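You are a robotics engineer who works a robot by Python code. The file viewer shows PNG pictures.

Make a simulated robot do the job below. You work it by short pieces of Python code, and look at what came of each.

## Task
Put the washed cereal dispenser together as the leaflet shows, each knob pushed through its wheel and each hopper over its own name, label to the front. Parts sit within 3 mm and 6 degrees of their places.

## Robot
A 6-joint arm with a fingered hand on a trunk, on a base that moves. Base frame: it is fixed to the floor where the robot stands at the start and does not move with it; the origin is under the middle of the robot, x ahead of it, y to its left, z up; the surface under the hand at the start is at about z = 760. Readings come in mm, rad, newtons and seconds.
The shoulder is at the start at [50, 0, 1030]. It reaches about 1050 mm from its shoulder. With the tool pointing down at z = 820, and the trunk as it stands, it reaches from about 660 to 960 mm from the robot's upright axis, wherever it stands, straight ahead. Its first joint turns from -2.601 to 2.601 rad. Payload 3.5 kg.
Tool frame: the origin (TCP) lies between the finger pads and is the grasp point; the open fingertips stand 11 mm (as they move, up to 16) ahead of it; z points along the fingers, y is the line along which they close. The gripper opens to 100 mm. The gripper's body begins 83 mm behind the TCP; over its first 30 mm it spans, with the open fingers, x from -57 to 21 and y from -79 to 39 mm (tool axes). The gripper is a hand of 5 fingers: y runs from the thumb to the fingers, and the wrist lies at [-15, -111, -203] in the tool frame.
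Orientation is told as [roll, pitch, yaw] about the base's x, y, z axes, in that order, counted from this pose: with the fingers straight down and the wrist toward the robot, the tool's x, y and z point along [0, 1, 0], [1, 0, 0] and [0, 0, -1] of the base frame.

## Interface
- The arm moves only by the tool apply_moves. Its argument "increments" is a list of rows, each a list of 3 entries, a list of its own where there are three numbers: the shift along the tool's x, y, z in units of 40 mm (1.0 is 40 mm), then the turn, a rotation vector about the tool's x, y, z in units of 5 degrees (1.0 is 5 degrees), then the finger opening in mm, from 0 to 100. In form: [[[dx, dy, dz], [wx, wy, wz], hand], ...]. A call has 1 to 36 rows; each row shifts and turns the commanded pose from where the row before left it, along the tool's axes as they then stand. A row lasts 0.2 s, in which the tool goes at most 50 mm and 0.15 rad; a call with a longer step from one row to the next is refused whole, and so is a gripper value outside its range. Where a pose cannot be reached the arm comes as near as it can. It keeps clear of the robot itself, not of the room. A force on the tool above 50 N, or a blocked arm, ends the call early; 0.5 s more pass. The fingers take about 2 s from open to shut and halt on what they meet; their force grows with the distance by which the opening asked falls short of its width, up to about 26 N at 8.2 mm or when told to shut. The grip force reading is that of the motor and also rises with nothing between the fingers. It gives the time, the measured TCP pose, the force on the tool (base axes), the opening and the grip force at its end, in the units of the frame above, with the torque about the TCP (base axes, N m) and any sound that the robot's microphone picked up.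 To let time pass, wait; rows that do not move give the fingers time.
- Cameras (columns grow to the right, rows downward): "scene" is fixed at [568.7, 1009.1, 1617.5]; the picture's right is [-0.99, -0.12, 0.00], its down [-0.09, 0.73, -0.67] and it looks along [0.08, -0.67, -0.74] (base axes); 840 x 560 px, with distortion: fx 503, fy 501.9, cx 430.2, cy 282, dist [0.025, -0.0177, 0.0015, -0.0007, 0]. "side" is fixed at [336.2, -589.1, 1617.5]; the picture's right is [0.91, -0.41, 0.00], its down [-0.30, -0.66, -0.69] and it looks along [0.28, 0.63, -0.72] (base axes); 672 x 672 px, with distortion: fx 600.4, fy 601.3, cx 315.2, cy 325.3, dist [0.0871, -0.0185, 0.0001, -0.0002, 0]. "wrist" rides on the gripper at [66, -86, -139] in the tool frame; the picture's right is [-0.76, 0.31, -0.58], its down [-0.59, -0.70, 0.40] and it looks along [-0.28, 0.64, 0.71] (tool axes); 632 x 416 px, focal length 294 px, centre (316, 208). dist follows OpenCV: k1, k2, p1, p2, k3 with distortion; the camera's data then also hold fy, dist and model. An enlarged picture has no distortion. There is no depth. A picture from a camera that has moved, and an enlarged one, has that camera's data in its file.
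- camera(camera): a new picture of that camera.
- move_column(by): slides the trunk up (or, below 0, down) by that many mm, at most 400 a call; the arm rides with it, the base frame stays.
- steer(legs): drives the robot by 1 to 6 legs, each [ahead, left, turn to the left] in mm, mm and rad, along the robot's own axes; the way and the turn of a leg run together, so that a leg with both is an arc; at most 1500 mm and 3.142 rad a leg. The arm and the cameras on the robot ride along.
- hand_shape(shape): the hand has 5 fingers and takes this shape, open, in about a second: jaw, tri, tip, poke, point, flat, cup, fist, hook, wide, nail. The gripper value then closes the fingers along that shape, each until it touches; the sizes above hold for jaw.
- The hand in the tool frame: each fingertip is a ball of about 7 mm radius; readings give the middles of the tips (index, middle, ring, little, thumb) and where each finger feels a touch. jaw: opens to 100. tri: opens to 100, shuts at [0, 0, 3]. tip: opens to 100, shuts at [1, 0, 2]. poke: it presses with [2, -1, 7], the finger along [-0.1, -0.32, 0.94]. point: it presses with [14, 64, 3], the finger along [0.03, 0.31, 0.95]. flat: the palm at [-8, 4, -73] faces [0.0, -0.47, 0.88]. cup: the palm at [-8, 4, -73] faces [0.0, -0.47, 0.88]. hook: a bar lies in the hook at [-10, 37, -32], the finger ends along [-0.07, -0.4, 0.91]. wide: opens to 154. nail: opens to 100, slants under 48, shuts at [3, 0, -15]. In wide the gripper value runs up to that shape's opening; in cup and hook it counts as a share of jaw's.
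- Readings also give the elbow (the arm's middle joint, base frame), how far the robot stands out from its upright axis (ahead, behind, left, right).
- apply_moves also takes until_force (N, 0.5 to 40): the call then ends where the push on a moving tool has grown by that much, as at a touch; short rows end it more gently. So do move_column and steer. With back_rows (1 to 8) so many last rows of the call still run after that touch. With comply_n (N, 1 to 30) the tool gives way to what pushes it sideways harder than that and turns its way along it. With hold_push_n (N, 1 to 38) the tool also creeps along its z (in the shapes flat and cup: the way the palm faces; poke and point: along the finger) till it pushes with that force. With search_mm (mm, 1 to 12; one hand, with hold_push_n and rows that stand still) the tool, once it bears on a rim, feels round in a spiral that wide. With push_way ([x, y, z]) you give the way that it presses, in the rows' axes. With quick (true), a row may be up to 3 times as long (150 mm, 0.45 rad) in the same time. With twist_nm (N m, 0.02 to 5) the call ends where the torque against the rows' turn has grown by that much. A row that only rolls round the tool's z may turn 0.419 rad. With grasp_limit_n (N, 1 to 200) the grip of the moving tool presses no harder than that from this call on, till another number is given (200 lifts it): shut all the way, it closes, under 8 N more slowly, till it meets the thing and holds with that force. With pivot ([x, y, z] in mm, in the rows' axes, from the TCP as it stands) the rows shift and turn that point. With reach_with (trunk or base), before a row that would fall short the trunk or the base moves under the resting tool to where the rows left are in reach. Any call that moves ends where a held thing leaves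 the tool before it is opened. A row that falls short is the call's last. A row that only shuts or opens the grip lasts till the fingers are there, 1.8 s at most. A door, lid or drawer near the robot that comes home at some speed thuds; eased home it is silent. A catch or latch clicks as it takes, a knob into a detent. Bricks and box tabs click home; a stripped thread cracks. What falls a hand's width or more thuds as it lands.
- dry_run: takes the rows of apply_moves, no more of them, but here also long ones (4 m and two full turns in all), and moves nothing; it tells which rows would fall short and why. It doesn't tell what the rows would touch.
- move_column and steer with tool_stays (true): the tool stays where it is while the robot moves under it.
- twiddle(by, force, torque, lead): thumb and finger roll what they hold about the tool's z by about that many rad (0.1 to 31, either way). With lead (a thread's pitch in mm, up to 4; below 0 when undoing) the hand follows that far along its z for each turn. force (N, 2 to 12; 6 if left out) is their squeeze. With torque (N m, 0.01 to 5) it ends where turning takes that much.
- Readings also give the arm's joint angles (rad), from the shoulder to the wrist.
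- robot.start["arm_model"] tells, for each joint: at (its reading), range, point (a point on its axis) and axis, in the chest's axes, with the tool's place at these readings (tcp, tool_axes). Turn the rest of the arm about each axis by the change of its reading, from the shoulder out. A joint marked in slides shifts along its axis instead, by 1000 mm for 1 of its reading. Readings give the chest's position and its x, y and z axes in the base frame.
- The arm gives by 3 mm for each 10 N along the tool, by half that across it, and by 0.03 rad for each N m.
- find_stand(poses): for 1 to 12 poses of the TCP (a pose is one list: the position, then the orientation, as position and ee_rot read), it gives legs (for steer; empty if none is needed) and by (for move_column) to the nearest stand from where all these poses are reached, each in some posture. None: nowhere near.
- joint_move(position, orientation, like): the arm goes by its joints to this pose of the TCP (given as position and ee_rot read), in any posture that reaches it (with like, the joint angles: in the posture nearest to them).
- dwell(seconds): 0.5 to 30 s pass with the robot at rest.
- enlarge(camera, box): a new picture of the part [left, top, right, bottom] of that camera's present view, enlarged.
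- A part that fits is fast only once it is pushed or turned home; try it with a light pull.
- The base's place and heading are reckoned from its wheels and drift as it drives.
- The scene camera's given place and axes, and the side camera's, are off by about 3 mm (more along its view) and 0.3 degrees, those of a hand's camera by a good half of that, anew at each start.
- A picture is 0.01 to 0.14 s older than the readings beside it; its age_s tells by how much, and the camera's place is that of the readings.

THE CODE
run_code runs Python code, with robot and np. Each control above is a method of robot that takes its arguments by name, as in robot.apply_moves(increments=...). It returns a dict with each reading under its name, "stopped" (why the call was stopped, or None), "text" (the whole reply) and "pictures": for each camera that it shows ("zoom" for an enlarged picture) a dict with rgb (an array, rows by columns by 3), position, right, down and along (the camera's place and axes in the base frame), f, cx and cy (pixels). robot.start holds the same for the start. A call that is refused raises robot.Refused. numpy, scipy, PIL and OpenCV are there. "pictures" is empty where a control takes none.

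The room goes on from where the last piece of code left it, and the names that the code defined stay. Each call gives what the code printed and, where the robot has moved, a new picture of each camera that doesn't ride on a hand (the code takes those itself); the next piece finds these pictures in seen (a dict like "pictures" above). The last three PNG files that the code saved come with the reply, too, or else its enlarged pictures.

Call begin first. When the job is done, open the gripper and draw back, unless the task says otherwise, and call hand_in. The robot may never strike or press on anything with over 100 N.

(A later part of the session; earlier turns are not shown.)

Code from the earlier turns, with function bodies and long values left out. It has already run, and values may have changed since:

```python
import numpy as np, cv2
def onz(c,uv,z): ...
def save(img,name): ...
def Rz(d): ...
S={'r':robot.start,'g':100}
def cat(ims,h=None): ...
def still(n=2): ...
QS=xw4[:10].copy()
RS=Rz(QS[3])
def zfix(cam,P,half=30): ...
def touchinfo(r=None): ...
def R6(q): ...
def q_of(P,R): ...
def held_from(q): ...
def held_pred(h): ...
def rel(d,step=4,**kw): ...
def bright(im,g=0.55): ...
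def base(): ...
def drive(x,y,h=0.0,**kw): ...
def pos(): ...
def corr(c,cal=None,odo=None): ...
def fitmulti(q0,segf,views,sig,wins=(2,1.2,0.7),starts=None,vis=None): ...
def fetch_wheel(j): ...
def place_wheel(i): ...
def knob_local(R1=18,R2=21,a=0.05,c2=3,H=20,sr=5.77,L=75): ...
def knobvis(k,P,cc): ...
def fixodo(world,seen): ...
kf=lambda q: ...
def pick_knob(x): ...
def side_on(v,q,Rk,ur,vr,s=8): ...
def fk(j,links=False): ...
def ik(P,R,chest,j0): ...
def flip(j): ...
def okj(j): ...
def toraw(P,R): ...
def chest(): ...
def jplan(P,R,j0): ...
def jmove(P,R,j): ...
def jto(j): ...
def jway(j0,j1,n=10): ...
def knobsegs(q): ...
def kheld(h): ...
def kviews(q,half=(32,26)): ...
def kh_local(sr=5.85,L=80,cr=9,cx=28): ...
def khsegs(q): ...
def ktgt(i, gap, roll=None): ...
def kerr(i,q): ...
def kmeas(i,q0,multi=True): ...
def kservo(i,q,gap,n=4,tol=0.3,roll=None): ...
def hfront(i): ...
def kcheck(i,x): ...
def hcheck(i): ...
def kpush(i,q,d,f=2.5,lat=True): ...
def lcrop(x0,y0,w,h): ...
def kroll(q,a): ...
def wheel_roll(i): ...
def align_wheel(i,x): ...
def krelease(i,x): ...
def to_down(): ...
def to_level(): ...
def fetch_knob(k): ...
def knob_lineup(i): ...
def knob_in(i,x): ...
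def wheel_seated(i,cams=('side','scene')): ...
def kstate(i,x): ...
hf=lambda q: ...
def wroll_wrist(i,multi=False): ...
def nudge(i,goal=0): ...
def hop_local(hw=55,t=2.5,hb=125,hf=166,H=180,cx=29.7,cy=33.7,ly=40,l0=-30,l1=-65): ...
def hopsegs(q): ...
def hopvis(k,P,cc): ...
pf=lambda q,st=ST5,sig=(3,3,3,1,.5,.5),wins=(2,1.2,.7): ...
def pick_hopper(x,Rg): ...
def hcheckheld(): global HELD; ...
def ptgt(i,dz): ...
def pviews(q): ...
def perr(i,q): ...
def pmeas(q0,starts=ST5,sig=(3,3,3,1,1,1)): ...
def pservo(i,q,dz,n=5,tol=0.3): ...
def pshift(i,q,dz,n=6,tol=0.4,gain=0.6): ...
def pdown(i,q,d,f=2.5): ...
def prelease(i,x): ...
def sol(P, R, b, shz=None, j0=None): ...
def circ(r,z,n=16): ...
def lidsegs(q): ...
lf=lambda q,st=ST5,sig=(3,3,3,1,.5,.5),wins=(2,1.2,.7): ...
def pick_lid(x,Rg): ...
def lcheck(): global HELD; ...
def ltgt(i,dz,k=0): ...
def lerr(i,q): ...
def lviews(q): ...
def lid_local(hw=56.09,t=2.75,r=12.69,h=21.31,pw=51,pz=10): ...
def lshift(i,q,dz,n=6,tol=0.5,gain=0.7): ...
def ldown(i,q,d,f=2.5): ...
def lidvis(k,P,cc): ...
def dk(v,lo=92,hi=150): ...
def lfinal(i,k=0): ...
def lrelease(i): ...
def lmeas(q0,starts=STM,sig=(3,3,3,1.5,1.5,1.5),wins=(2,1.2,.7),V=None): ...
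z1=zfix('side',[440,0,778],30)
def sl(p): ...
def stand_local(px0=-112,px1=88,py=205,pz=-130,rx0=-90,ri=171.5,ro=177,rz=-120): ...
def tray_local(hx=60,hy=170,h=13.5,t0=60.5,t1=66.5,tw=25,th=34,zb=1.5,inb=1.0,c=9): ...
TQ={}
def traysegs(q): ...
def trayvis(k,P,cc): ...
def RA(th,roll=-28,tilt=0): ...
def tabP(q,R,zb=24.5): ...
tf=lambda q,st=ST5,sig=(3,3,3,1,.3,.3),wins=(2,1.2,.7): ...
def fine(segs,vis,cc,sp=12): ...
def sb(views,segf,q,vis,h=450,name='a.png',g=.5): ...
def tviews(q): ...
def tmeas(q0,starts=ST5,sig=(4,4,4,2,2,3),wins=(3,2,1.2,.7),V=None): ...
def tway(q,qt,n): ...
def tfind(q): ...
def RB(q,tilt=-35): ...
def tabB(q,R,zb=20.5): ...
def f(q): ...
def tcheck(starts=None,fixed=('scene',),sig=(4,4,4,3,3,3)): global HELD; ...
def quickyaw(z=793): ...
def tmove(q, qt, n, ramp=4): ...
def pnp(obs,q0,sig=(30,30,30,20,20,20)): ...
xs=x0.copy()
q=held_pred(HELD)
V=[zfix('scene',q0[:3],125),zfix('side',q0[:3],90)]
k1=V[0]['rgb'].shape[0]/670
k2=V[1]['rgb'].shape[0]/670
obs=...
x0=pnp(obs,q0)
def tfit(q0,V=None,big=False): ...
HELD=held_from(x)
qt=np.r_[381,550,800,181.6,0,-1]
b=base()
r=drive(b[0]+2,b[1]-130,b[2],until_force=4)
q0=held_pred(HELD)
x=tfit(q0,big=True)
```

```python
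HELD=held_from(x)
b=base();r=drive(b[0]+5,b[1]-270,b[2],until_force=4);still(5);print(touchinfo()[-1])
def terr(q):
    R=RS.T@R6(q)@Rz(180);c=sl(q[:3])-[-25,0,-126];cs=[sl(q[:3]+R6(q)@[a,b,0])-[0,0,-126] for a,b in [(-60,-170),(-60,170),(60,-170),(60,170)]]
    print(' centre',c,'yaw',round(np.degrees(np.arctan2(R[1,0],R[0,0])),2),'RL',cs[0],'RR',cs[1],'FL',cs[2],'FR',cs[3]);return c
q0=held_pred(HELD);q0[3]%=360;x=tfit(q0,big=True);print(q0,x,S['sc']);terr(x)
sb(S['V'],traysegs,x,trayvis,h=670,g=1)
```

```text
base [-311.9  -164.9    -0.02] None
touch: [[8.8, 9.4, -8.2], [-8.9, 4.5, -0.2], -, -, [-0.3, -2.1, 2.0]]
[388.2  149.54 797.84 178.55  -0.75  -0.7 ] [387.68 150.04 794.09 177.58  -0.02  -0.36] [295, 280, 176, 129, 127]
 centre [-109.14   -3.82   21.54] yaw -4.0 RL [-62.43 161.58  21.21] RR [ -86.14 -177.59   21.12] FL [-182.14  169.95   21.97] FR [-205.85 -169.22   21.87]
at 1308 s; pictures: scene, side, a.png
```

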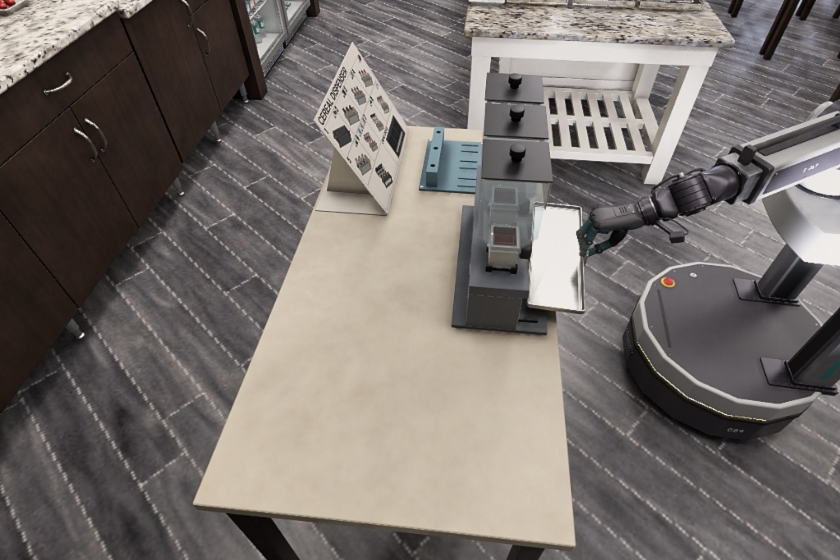

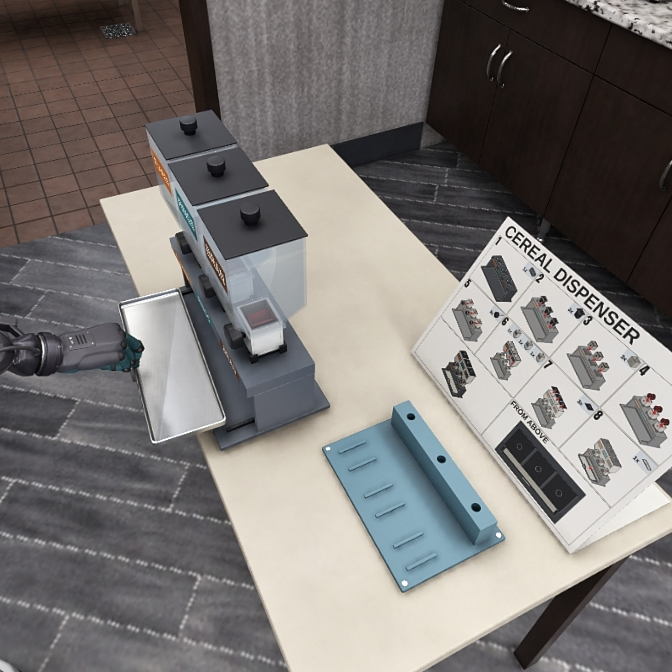

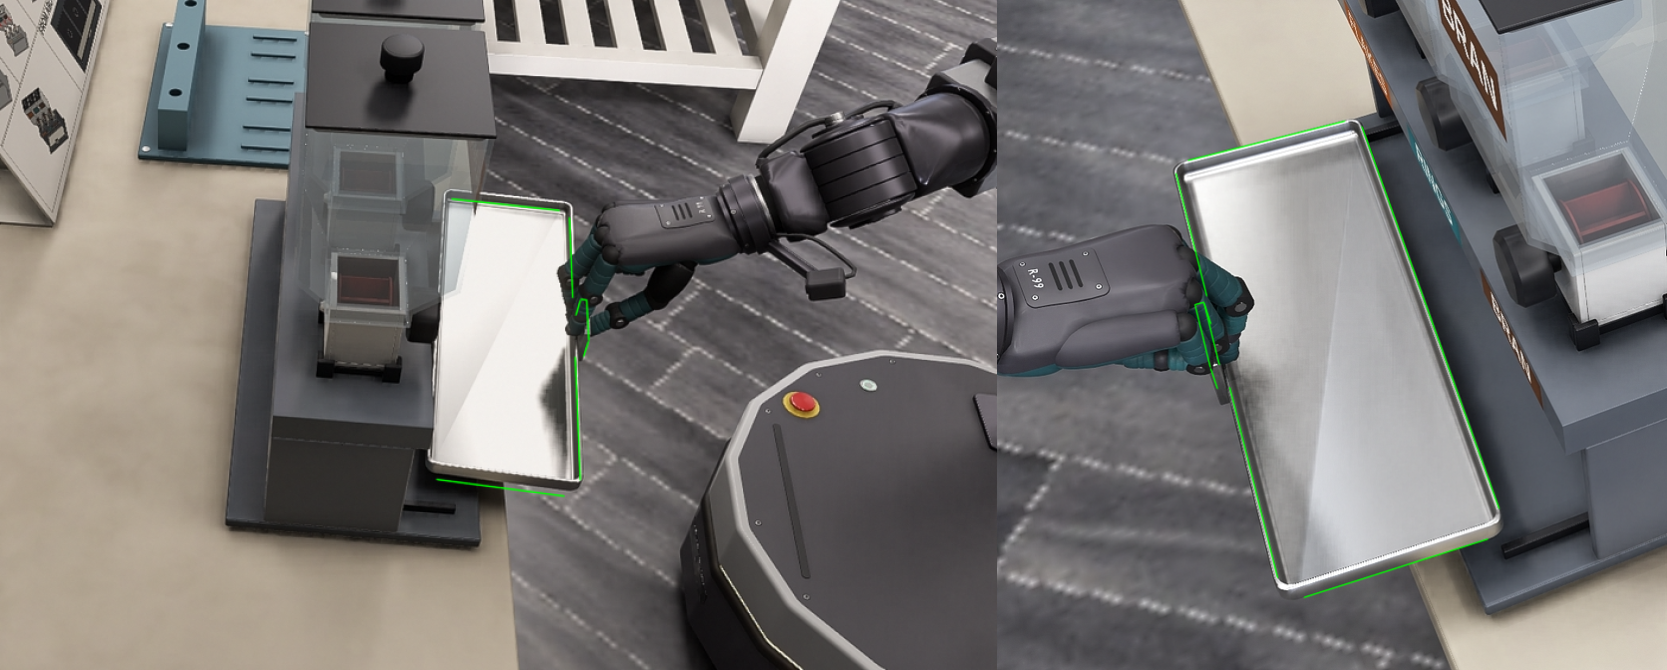

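```python
V=S['V'];k1=V[0]['rgb'].shape[0]/670;k2=V[1]['rgb'].shape[0]/670
obs=[(V[0],n,(a*k1,b*k1)) for n,(a,b) in dict(RR=(446,191),FR=(570,203),FL=(580,481),RL=(428,462)).items()]+[(V[1],n,((a-997)*k2,b*k2)) for n,(a,b) in dict(RL=(1358,122),FL=(1176,164),FR=(1283,586),RR=(1501,519)).items()]
x0=pnp(obs,x);print(x0);terr(x0)
def eviews(q):
    L=q[:3]+R6(q)@[0,-168,6];Rr=q[:3]+R6(q)@[0,168,6]
    return [zfix('scene',L,36),zfix('scene',Rr,30),zfix('side',L,42),zfix('side',Rr,55)]
def tfit2(q0,V=None,dys=(0,),sig=(2,2,2,1,1,1.5)):
    V=V or eviews(q0);S['V']=V;res=[]
    for dy in dys:
        D=Rz(dy)@R6(q0);tb=q0[:3]+R6(q0)@[63,0,22];q1=q_of(tb-D@[63,0,22],D);q1[3]%=360
        x,_=fitmulti(q1,traysegs,V,sig,wins=(1.5,1,.7),vis=trayvis,starts=[(0,0,0),(0,1.5,0),(0,-1.5,0),(0,0,1.5),(0,0,-1.5)]);res.append((S['sc'][0],x))
    res.sort(key=lambda r:-r[0]);S['sc']=[r[0] for r in res];return res[0][1]
def tshow(x):
    V=S['V'];sb(V[:2],traysegs,x,trayvis,h=560,g=1);sb(V[2:],traysegs,x,trayvis,h=670,g=1,name='b.png')
x=tfit2(x0);print(x,S['sc']);terr(x);tshow(x)
```

```text
res [-1.7 -0.4 -0.3 -0.7 -0.4  0.2 -0.3  1.   0.3 -1.1 -0.7  0.4 -1.7  0.5  1.   0.4]
[387.49 146.18 798.97 177.55   0.85  -1.31]
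 centre [-109.44   -7.68   26.43] yaw -4.03 RL [-62.72 157.68  22.54] RR [ -86.48 -181.45   27.56] FL [-182.39  166.1    25.29] FR [-206.16 -173.03   30.31]
[387.92 145.66 798.15 177.52   0.73  -0.12] [275]
 centre [-109.02   -8.2    25.6 ] yaw -4.05 RL [-62.16 157.12  23.32] RR [ -86.18 -182.01   27.63] FL [-181.86  165.6    23.57] FR [-205.88 -173.53   27.88]
at 1308 s; pictures: a.png, b.png
```

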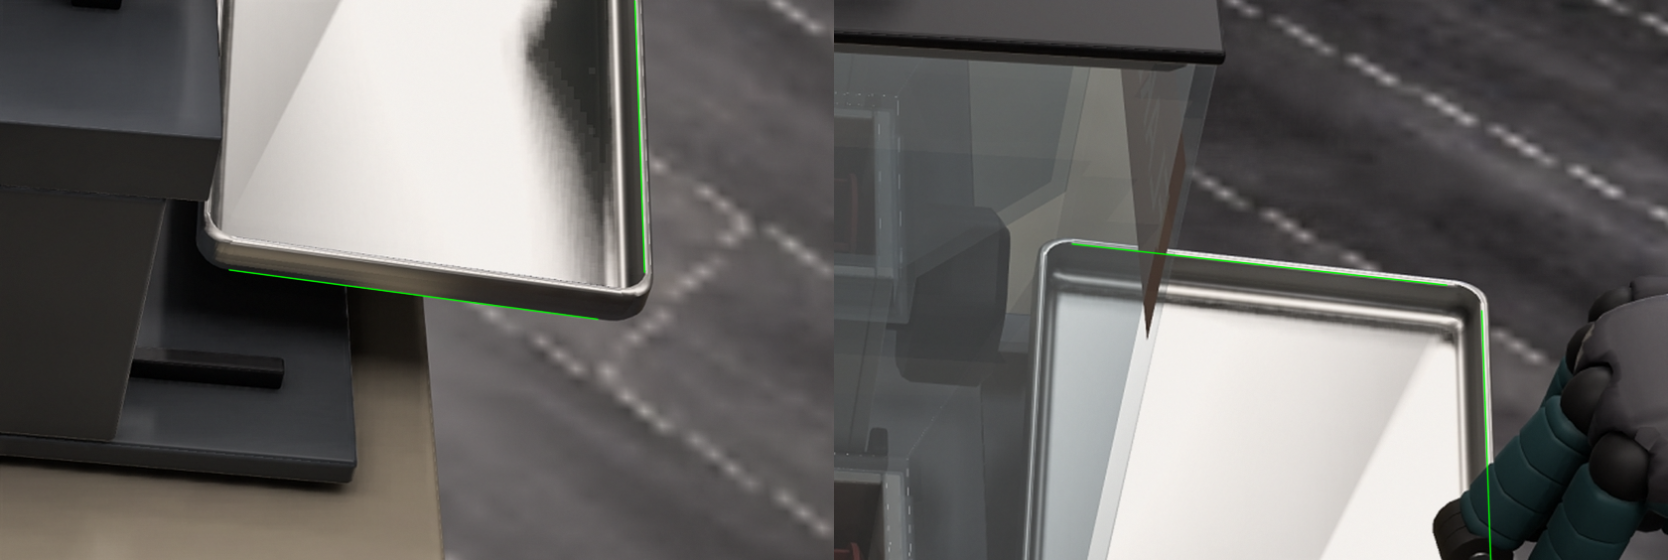

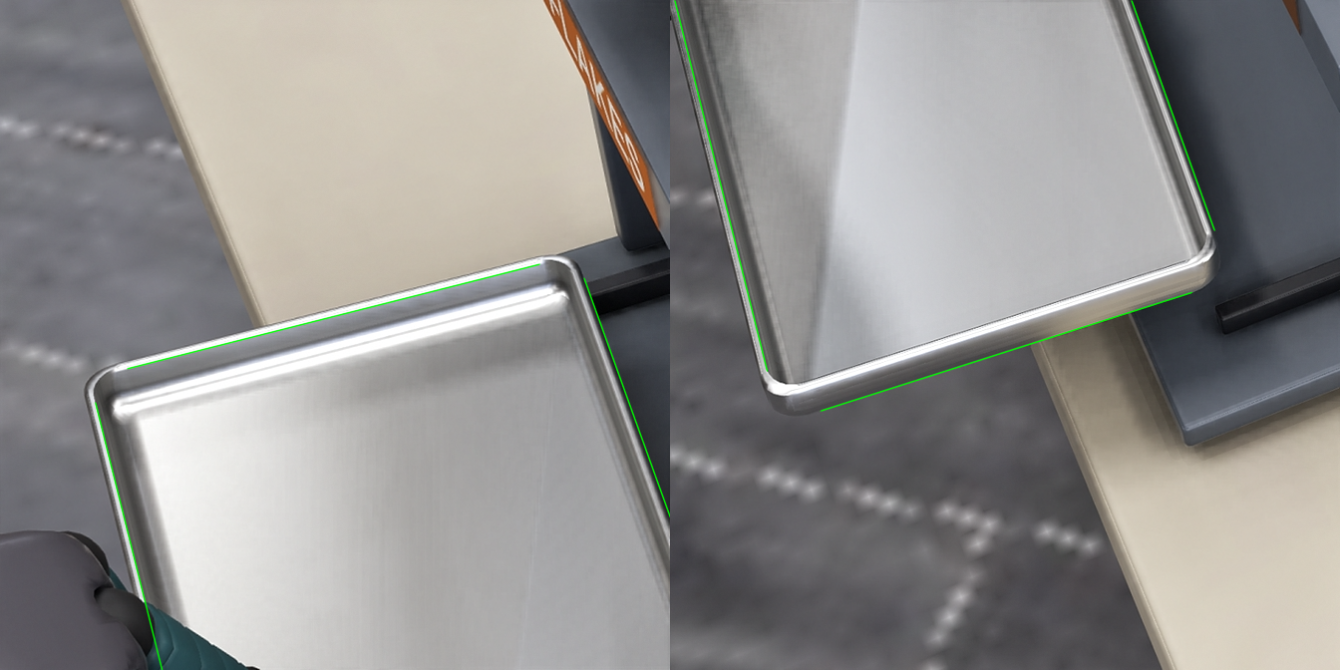

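```python
V=S['V']
p0=np.r_[x0,59.8,169.8,13.8,60.3,65.8,24.8,33.96,1.0,0.9]
xx,Es=fitmulti(p0,traysegs,V,(2,2,2,1,1,1.5,.4,.4,.4,.1,.1,.1,.1,.4,.4),wins=(1.0,.7,.5),vis=trayvis,starts=[(0,0,0),(0,-1,0),(0,0,1),(0,1,0),(0,0,-1),(-.8,0,0),(.8,0,0)]);print(xx,S['sc']);terr(xx[:6]);tshow(xx)
```

```text
[386.72 145.79 798.91 177.7    0.74  -0.19  59.6  169.61  13.68  60.3   65.8   24.8   33.96   1.12   1.05] [277, 266, 266, 266, 262, 253, 207]
 centre [-110.22   -8.04   26.36] yaw -3.88 RL [-63.87 157.5   23.97] RR [ -86.85 -181.69   28.35] FL [-183.59  165.62   24.37] FR [-206.57 -173.58   28.75]
at 1308 s; pictures: a.png, b.png
```

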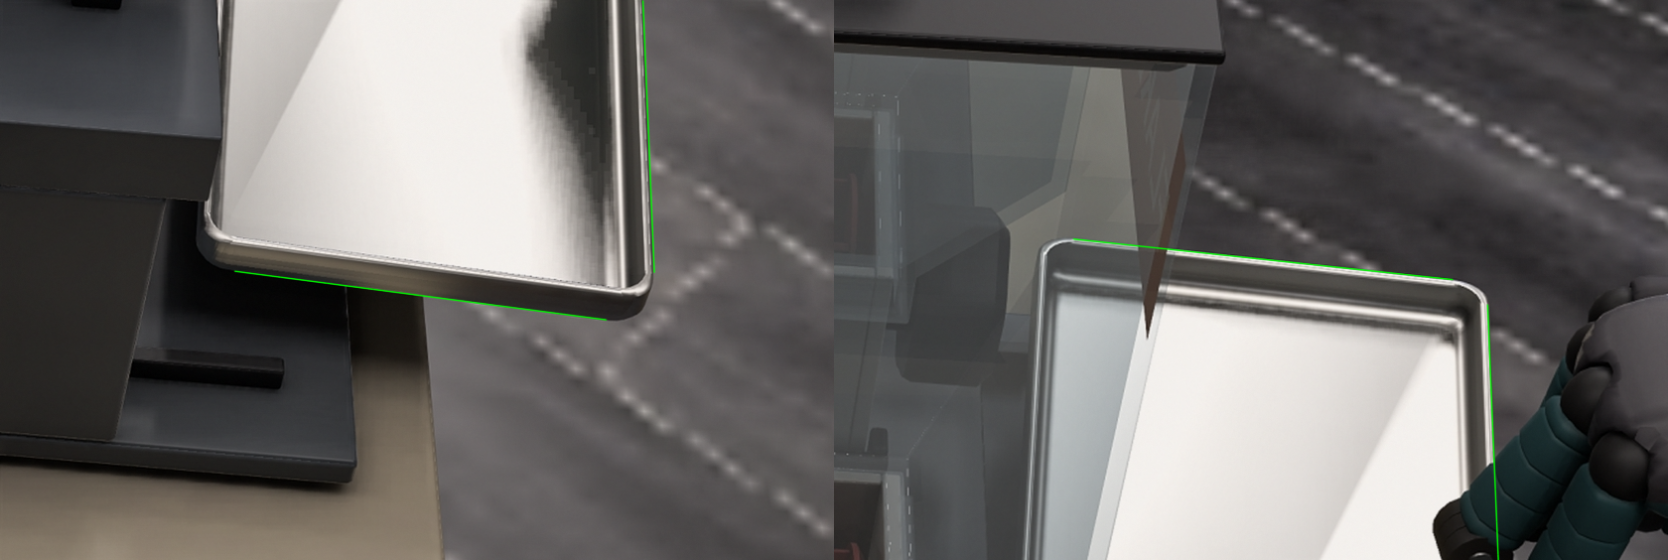

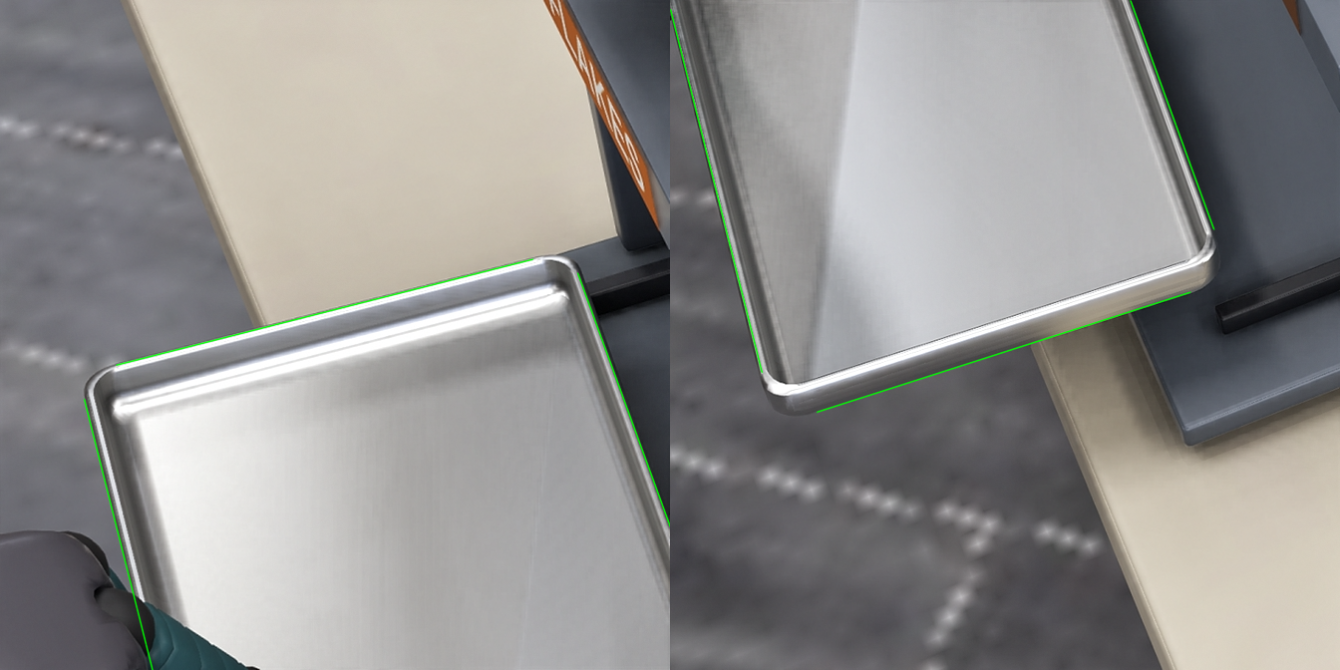

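```python
TL=tray_local(*xx[6:]);x=xx[:6].copy()
k1=z1['rgb'].shape[0]/500
for uv in [(266,316),(272,330),(499,226),(499,241)]: print(sl(onz(corr(z1),(uv[0]*k1,uv[1]*k1),781.3)))
def ttgt(dx,dy,dz,pitch=0): return np.r_[QS[:3]+RS@[-25+dx,dy,-126+dz],QS[3]+180,0,pitch]
qt=ttgt(-130,0,16,-0.5);tmove(x,qt,12,3);still(5);print(touchinfo()[-1],S['r']['joint angles'])
x=tfit2(qt,dys=(-2,-1,0,1,2),sig=(3,3,3,1.5,1.5,2));print(S['sc']);terr(x);tshow(x)
```

```text
[ -89.74 -172.43 -117.25]
[ -89.8  -176.04 -117.25]
[ -40.27 -172.47 -117.25]
[ -41.62 -175.83 -117.25]
touch: [[8.5, 8.9, -8.3], [-8.1, 3.4, 0.5], -, -, [0.0, -1.5, 1.9]] [-0.611, 1.536, 0.0, 0.005, -0.581, -0.637, 0.787]
[267, 216, 202, 134, 106]
 centre [-130.02    1.17   17.73] yaw 0.88 RL [-97.64 172.07  17.62] RR [ -92.41 -167.89   17.42] FL [-217.63  170.22   18.05] FR [-212.39 -169.74   17.85]
at 1311 s; pictures: scene, side, a.png, b.png
```

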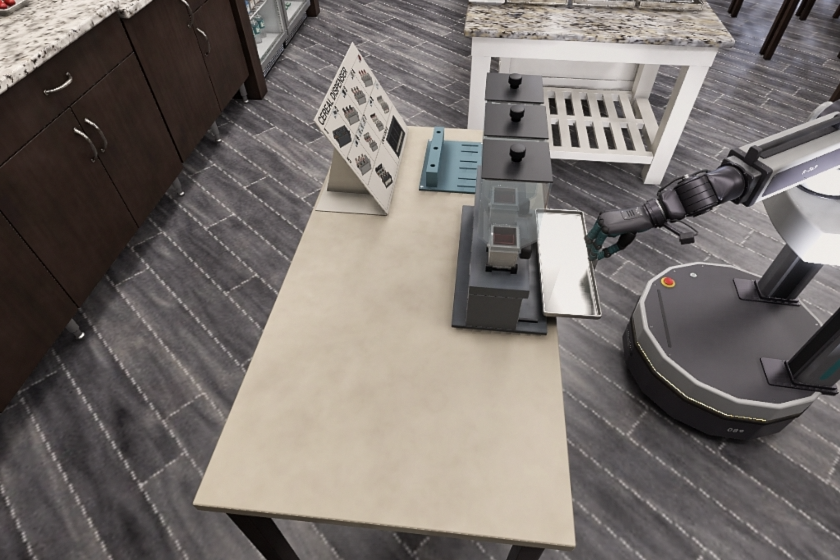

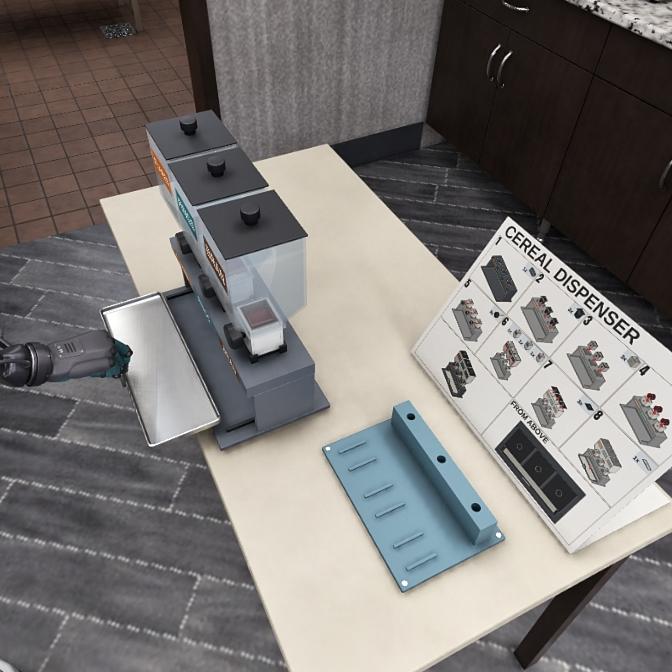

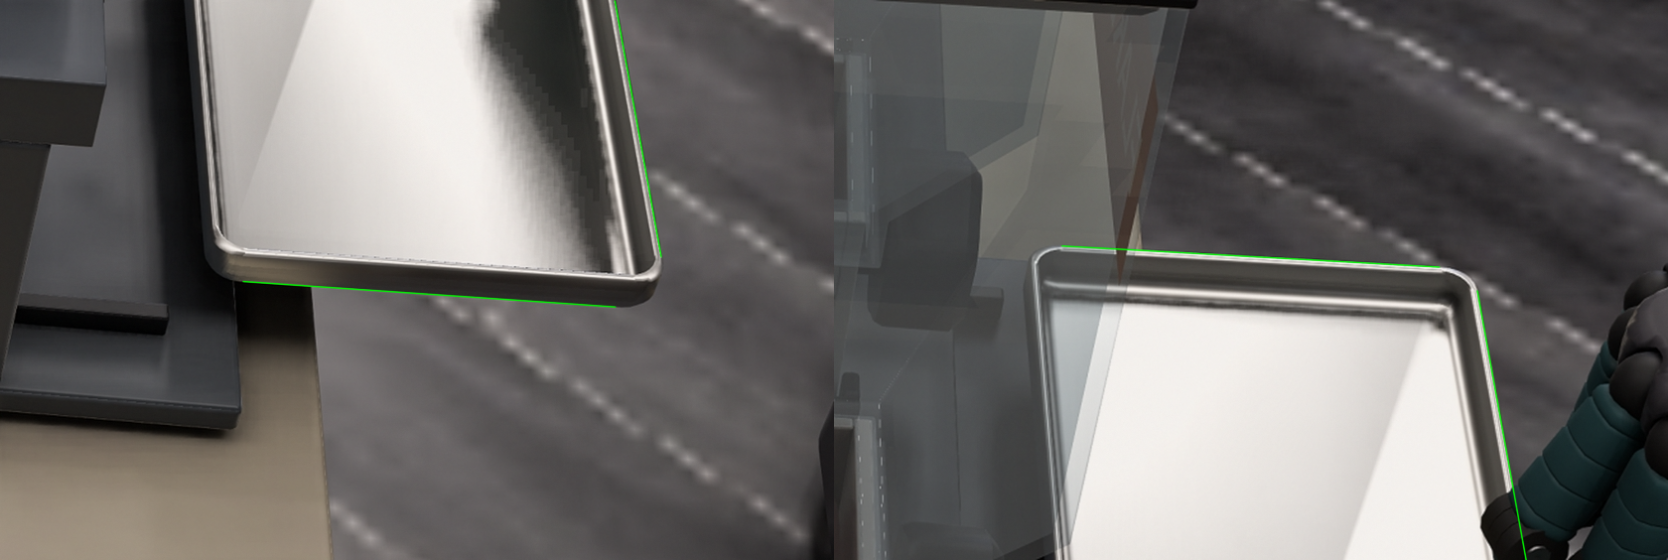

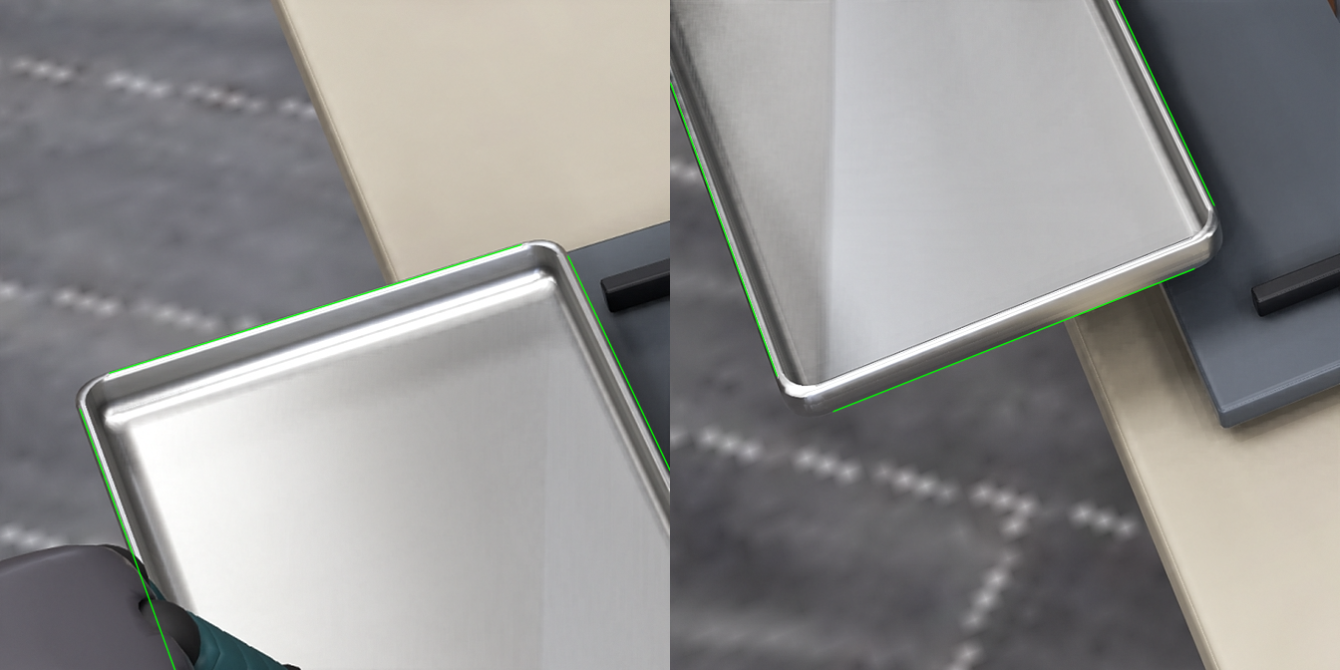

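```python
qt=ttgt(-129,0,3.0,x[5]);qt[4]=x[4];tmove(x,qt,10,3);still(4);print(touchinfo()[-1],S['r'].get('mean force'))
x=tfit2(qt,dys=(-1.5,-.7,0,.7,1.5),sig=(3,3,3,1.5,1.5,2));print(S['sc']);terr(x);tshow(x)
```

```text
touch: [[8.5, 9.1, -7.7], [-7.8, 3.8, -0.3], -, -, [0.5, -1.6, 2.0]] [-0.12, 0.2, -3.35]
[237, 237, 219, 218, 145]
 centre [-128.97    0.23    1.59] yaw -0.12 RL [-93.62 170.11   0.94] RR [ -94.32 -169.89    1.28] FL [-213.62  170.36    1.9 ] FR [-214.32 -169.64    2.24]
at 1315 s; pictures: scene, side, a.png, b.png
```

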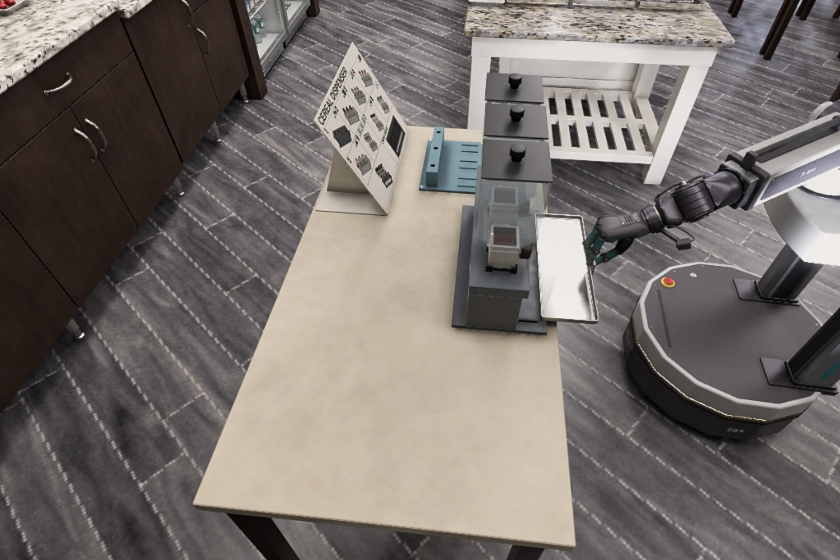

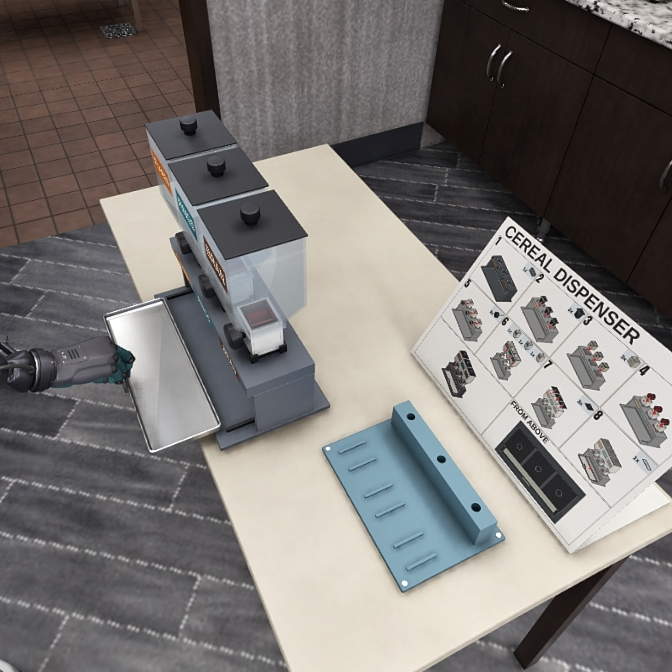

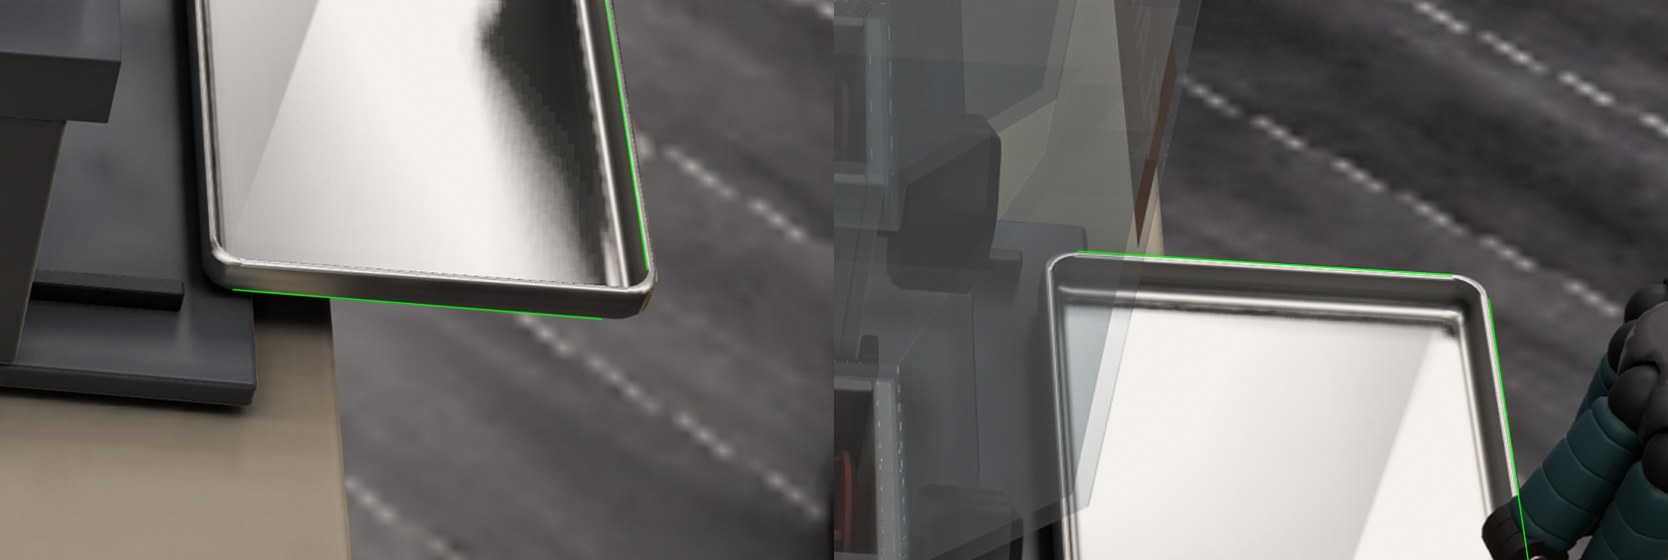

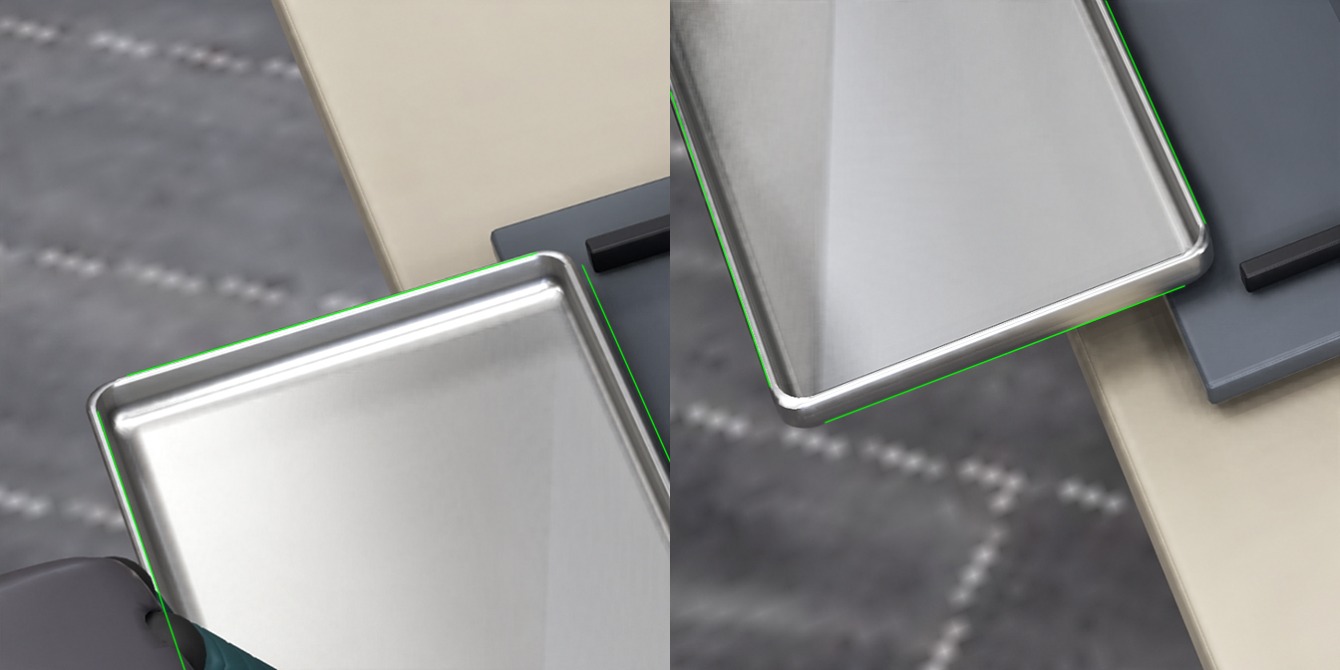

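```python
def tslide(x,d,dy=0,dz=0,f=3):
    p0=pos();v=RS@[d,dy,dz];r=rel(v,step=2,until_force=f);stp=r['stopped'];r=still(4);q=x.copy();q[:3]+=(pos()-p0) if stp else v
    print(stp,r.get('mean force'),r['wrist_torque'],touchinfo()[-1])
    q=tfit2(q,dys=(-1,-.5,0,.5,1),sig=(3,3,3,1.5,1.5,2));print(S['sc']);terr(q);return q,stp
x[3]+=0.3
x,stp=tslide(x,25,-0.2,0.3);tshow(x)
```

```text
None [0.15, -0.11, -3.28] [0.0, 0.19, -0.04] touch: [[8.4, 8.7, -8.1], [-8.3, 3.6, -0.4], -, -, [-0.2, -2.4, 2.2]]
[241, 219, 218, 216, 210]
 centre [-104.33    0.45    2.76] yaw 0.19 RL [-69.91 170.65   1.91] RR [ -68.77 -169.35    2.32] FL [-189.9   170.25    3.2 ] FR [-188.76 -169.75    3.61]
at 1318 s; pictures: scene, side, a.png, b.png
```

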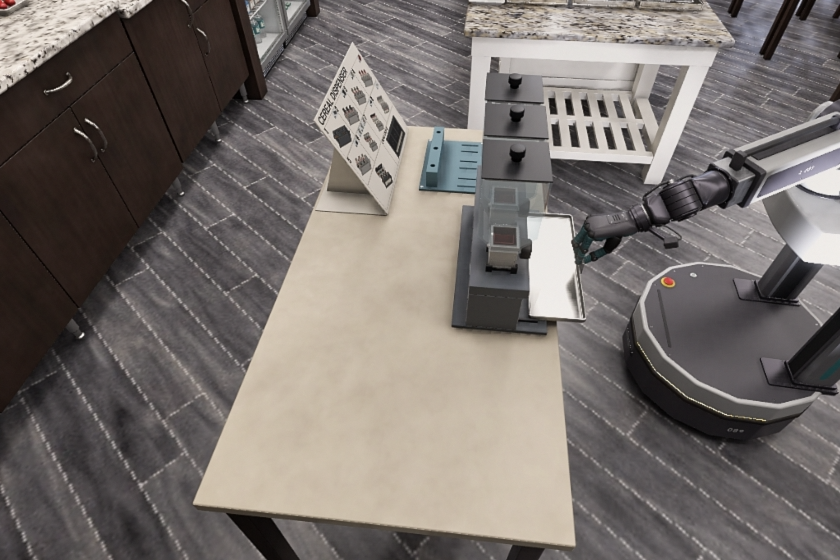

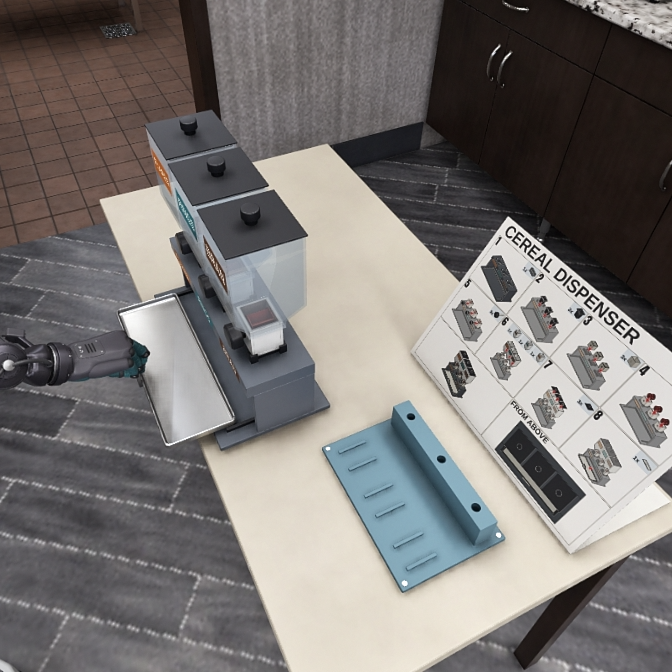

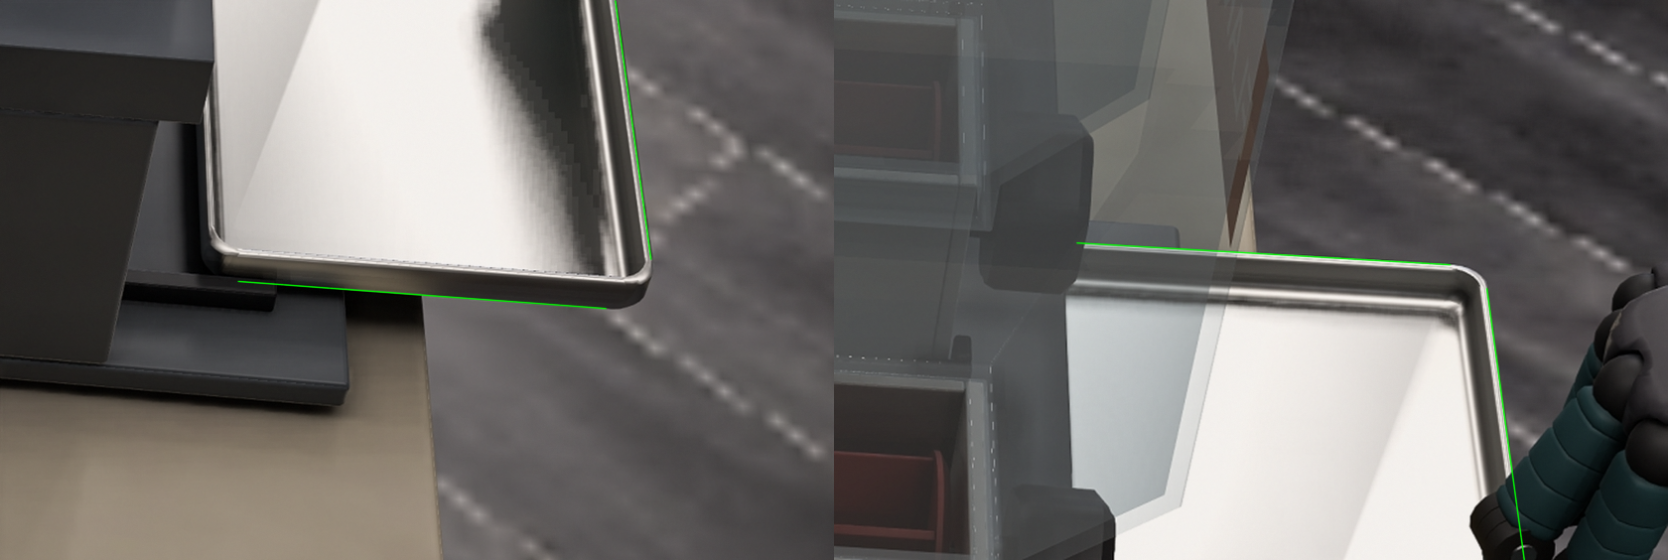

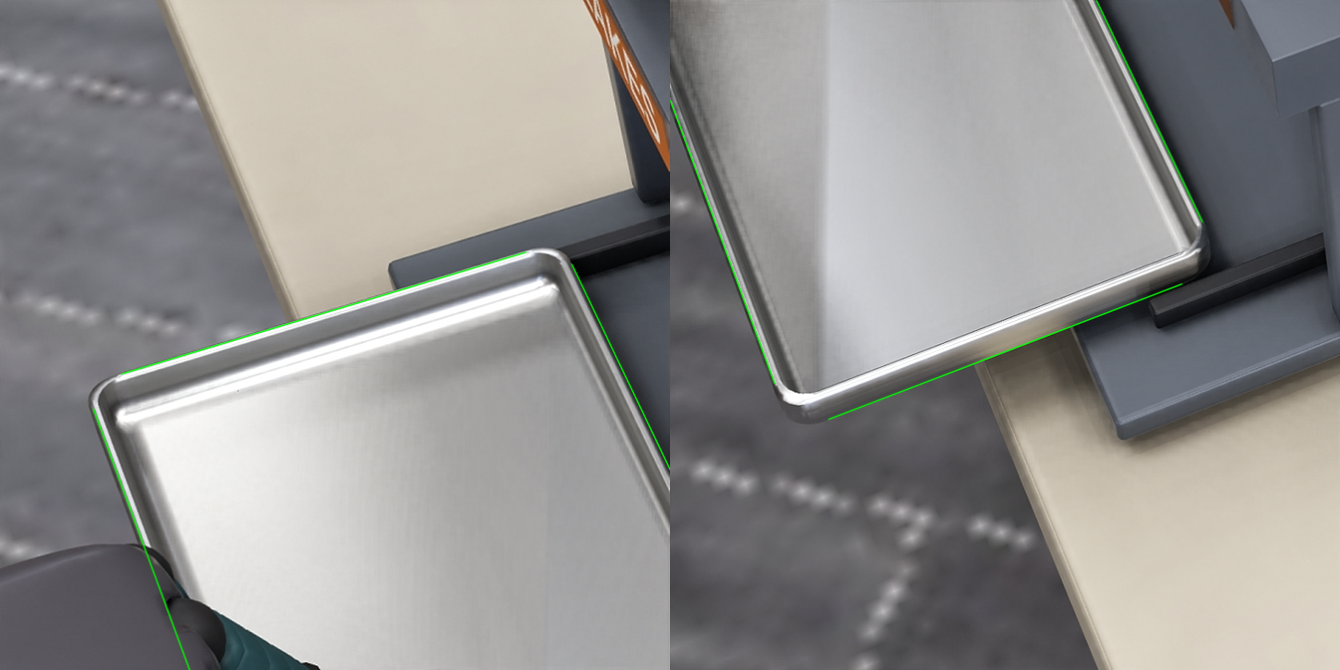

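```python
TQ['bot']=False
x,stp=tslide(x,35,-0.4,-0.3)
if not stp:
    c=sl(x[:3])-[-25,0,-126];x,stp=tslide(x,35,-0.7*c[1],0.7*(2.2-c[2]))
tshow(x);h=zfix('scene',pos()+[10,0,50],50);h2=zfix('side',pos()+[10,0,50],60);save(cat([bright(h['rgb'],.8),bright(h2['rgb'],.8)],600),'c.png')
```

```text
None [0.08, -0.18, -3.04] [-0.01, 0.22, 0.04] touch: [[9.3, 9.0, -7.7], [-8.5, 3.7, 0.0], -, -, [-0.8, -1.6, 1.7]]
[168, 147, 146, 118, 117]
 centre [-69.26  -2.29   1.51] yaw -0.26 RL [-33.47 167.42   2.95] RR [ -35.06 -172.55   -0.56] FL [-153.47  167.98    3.59] FR [-155.06 -172.      0.08]
None [-0.3, -0.13, -3.01] [0.0, 0.19, -0.01] touch: [[9.5, 7.9, -7.1], [-8.4, 2.7, 0.8], -, -, [-0.1, -2.7, 2.2]]
[126, 112, 106, 105, 104]
 centre [-34.72  -1.96   2.18] yaw -0.2 RL [  0.81 167.82   5.56] RR [  -0.3  -172.16    2.35] FL [-119.14  168.24    2.01] FR [-120.25 -171.74   -1.2 ]
at 1328 s; pictures: scene, side, a.png, b.png, c.png
```

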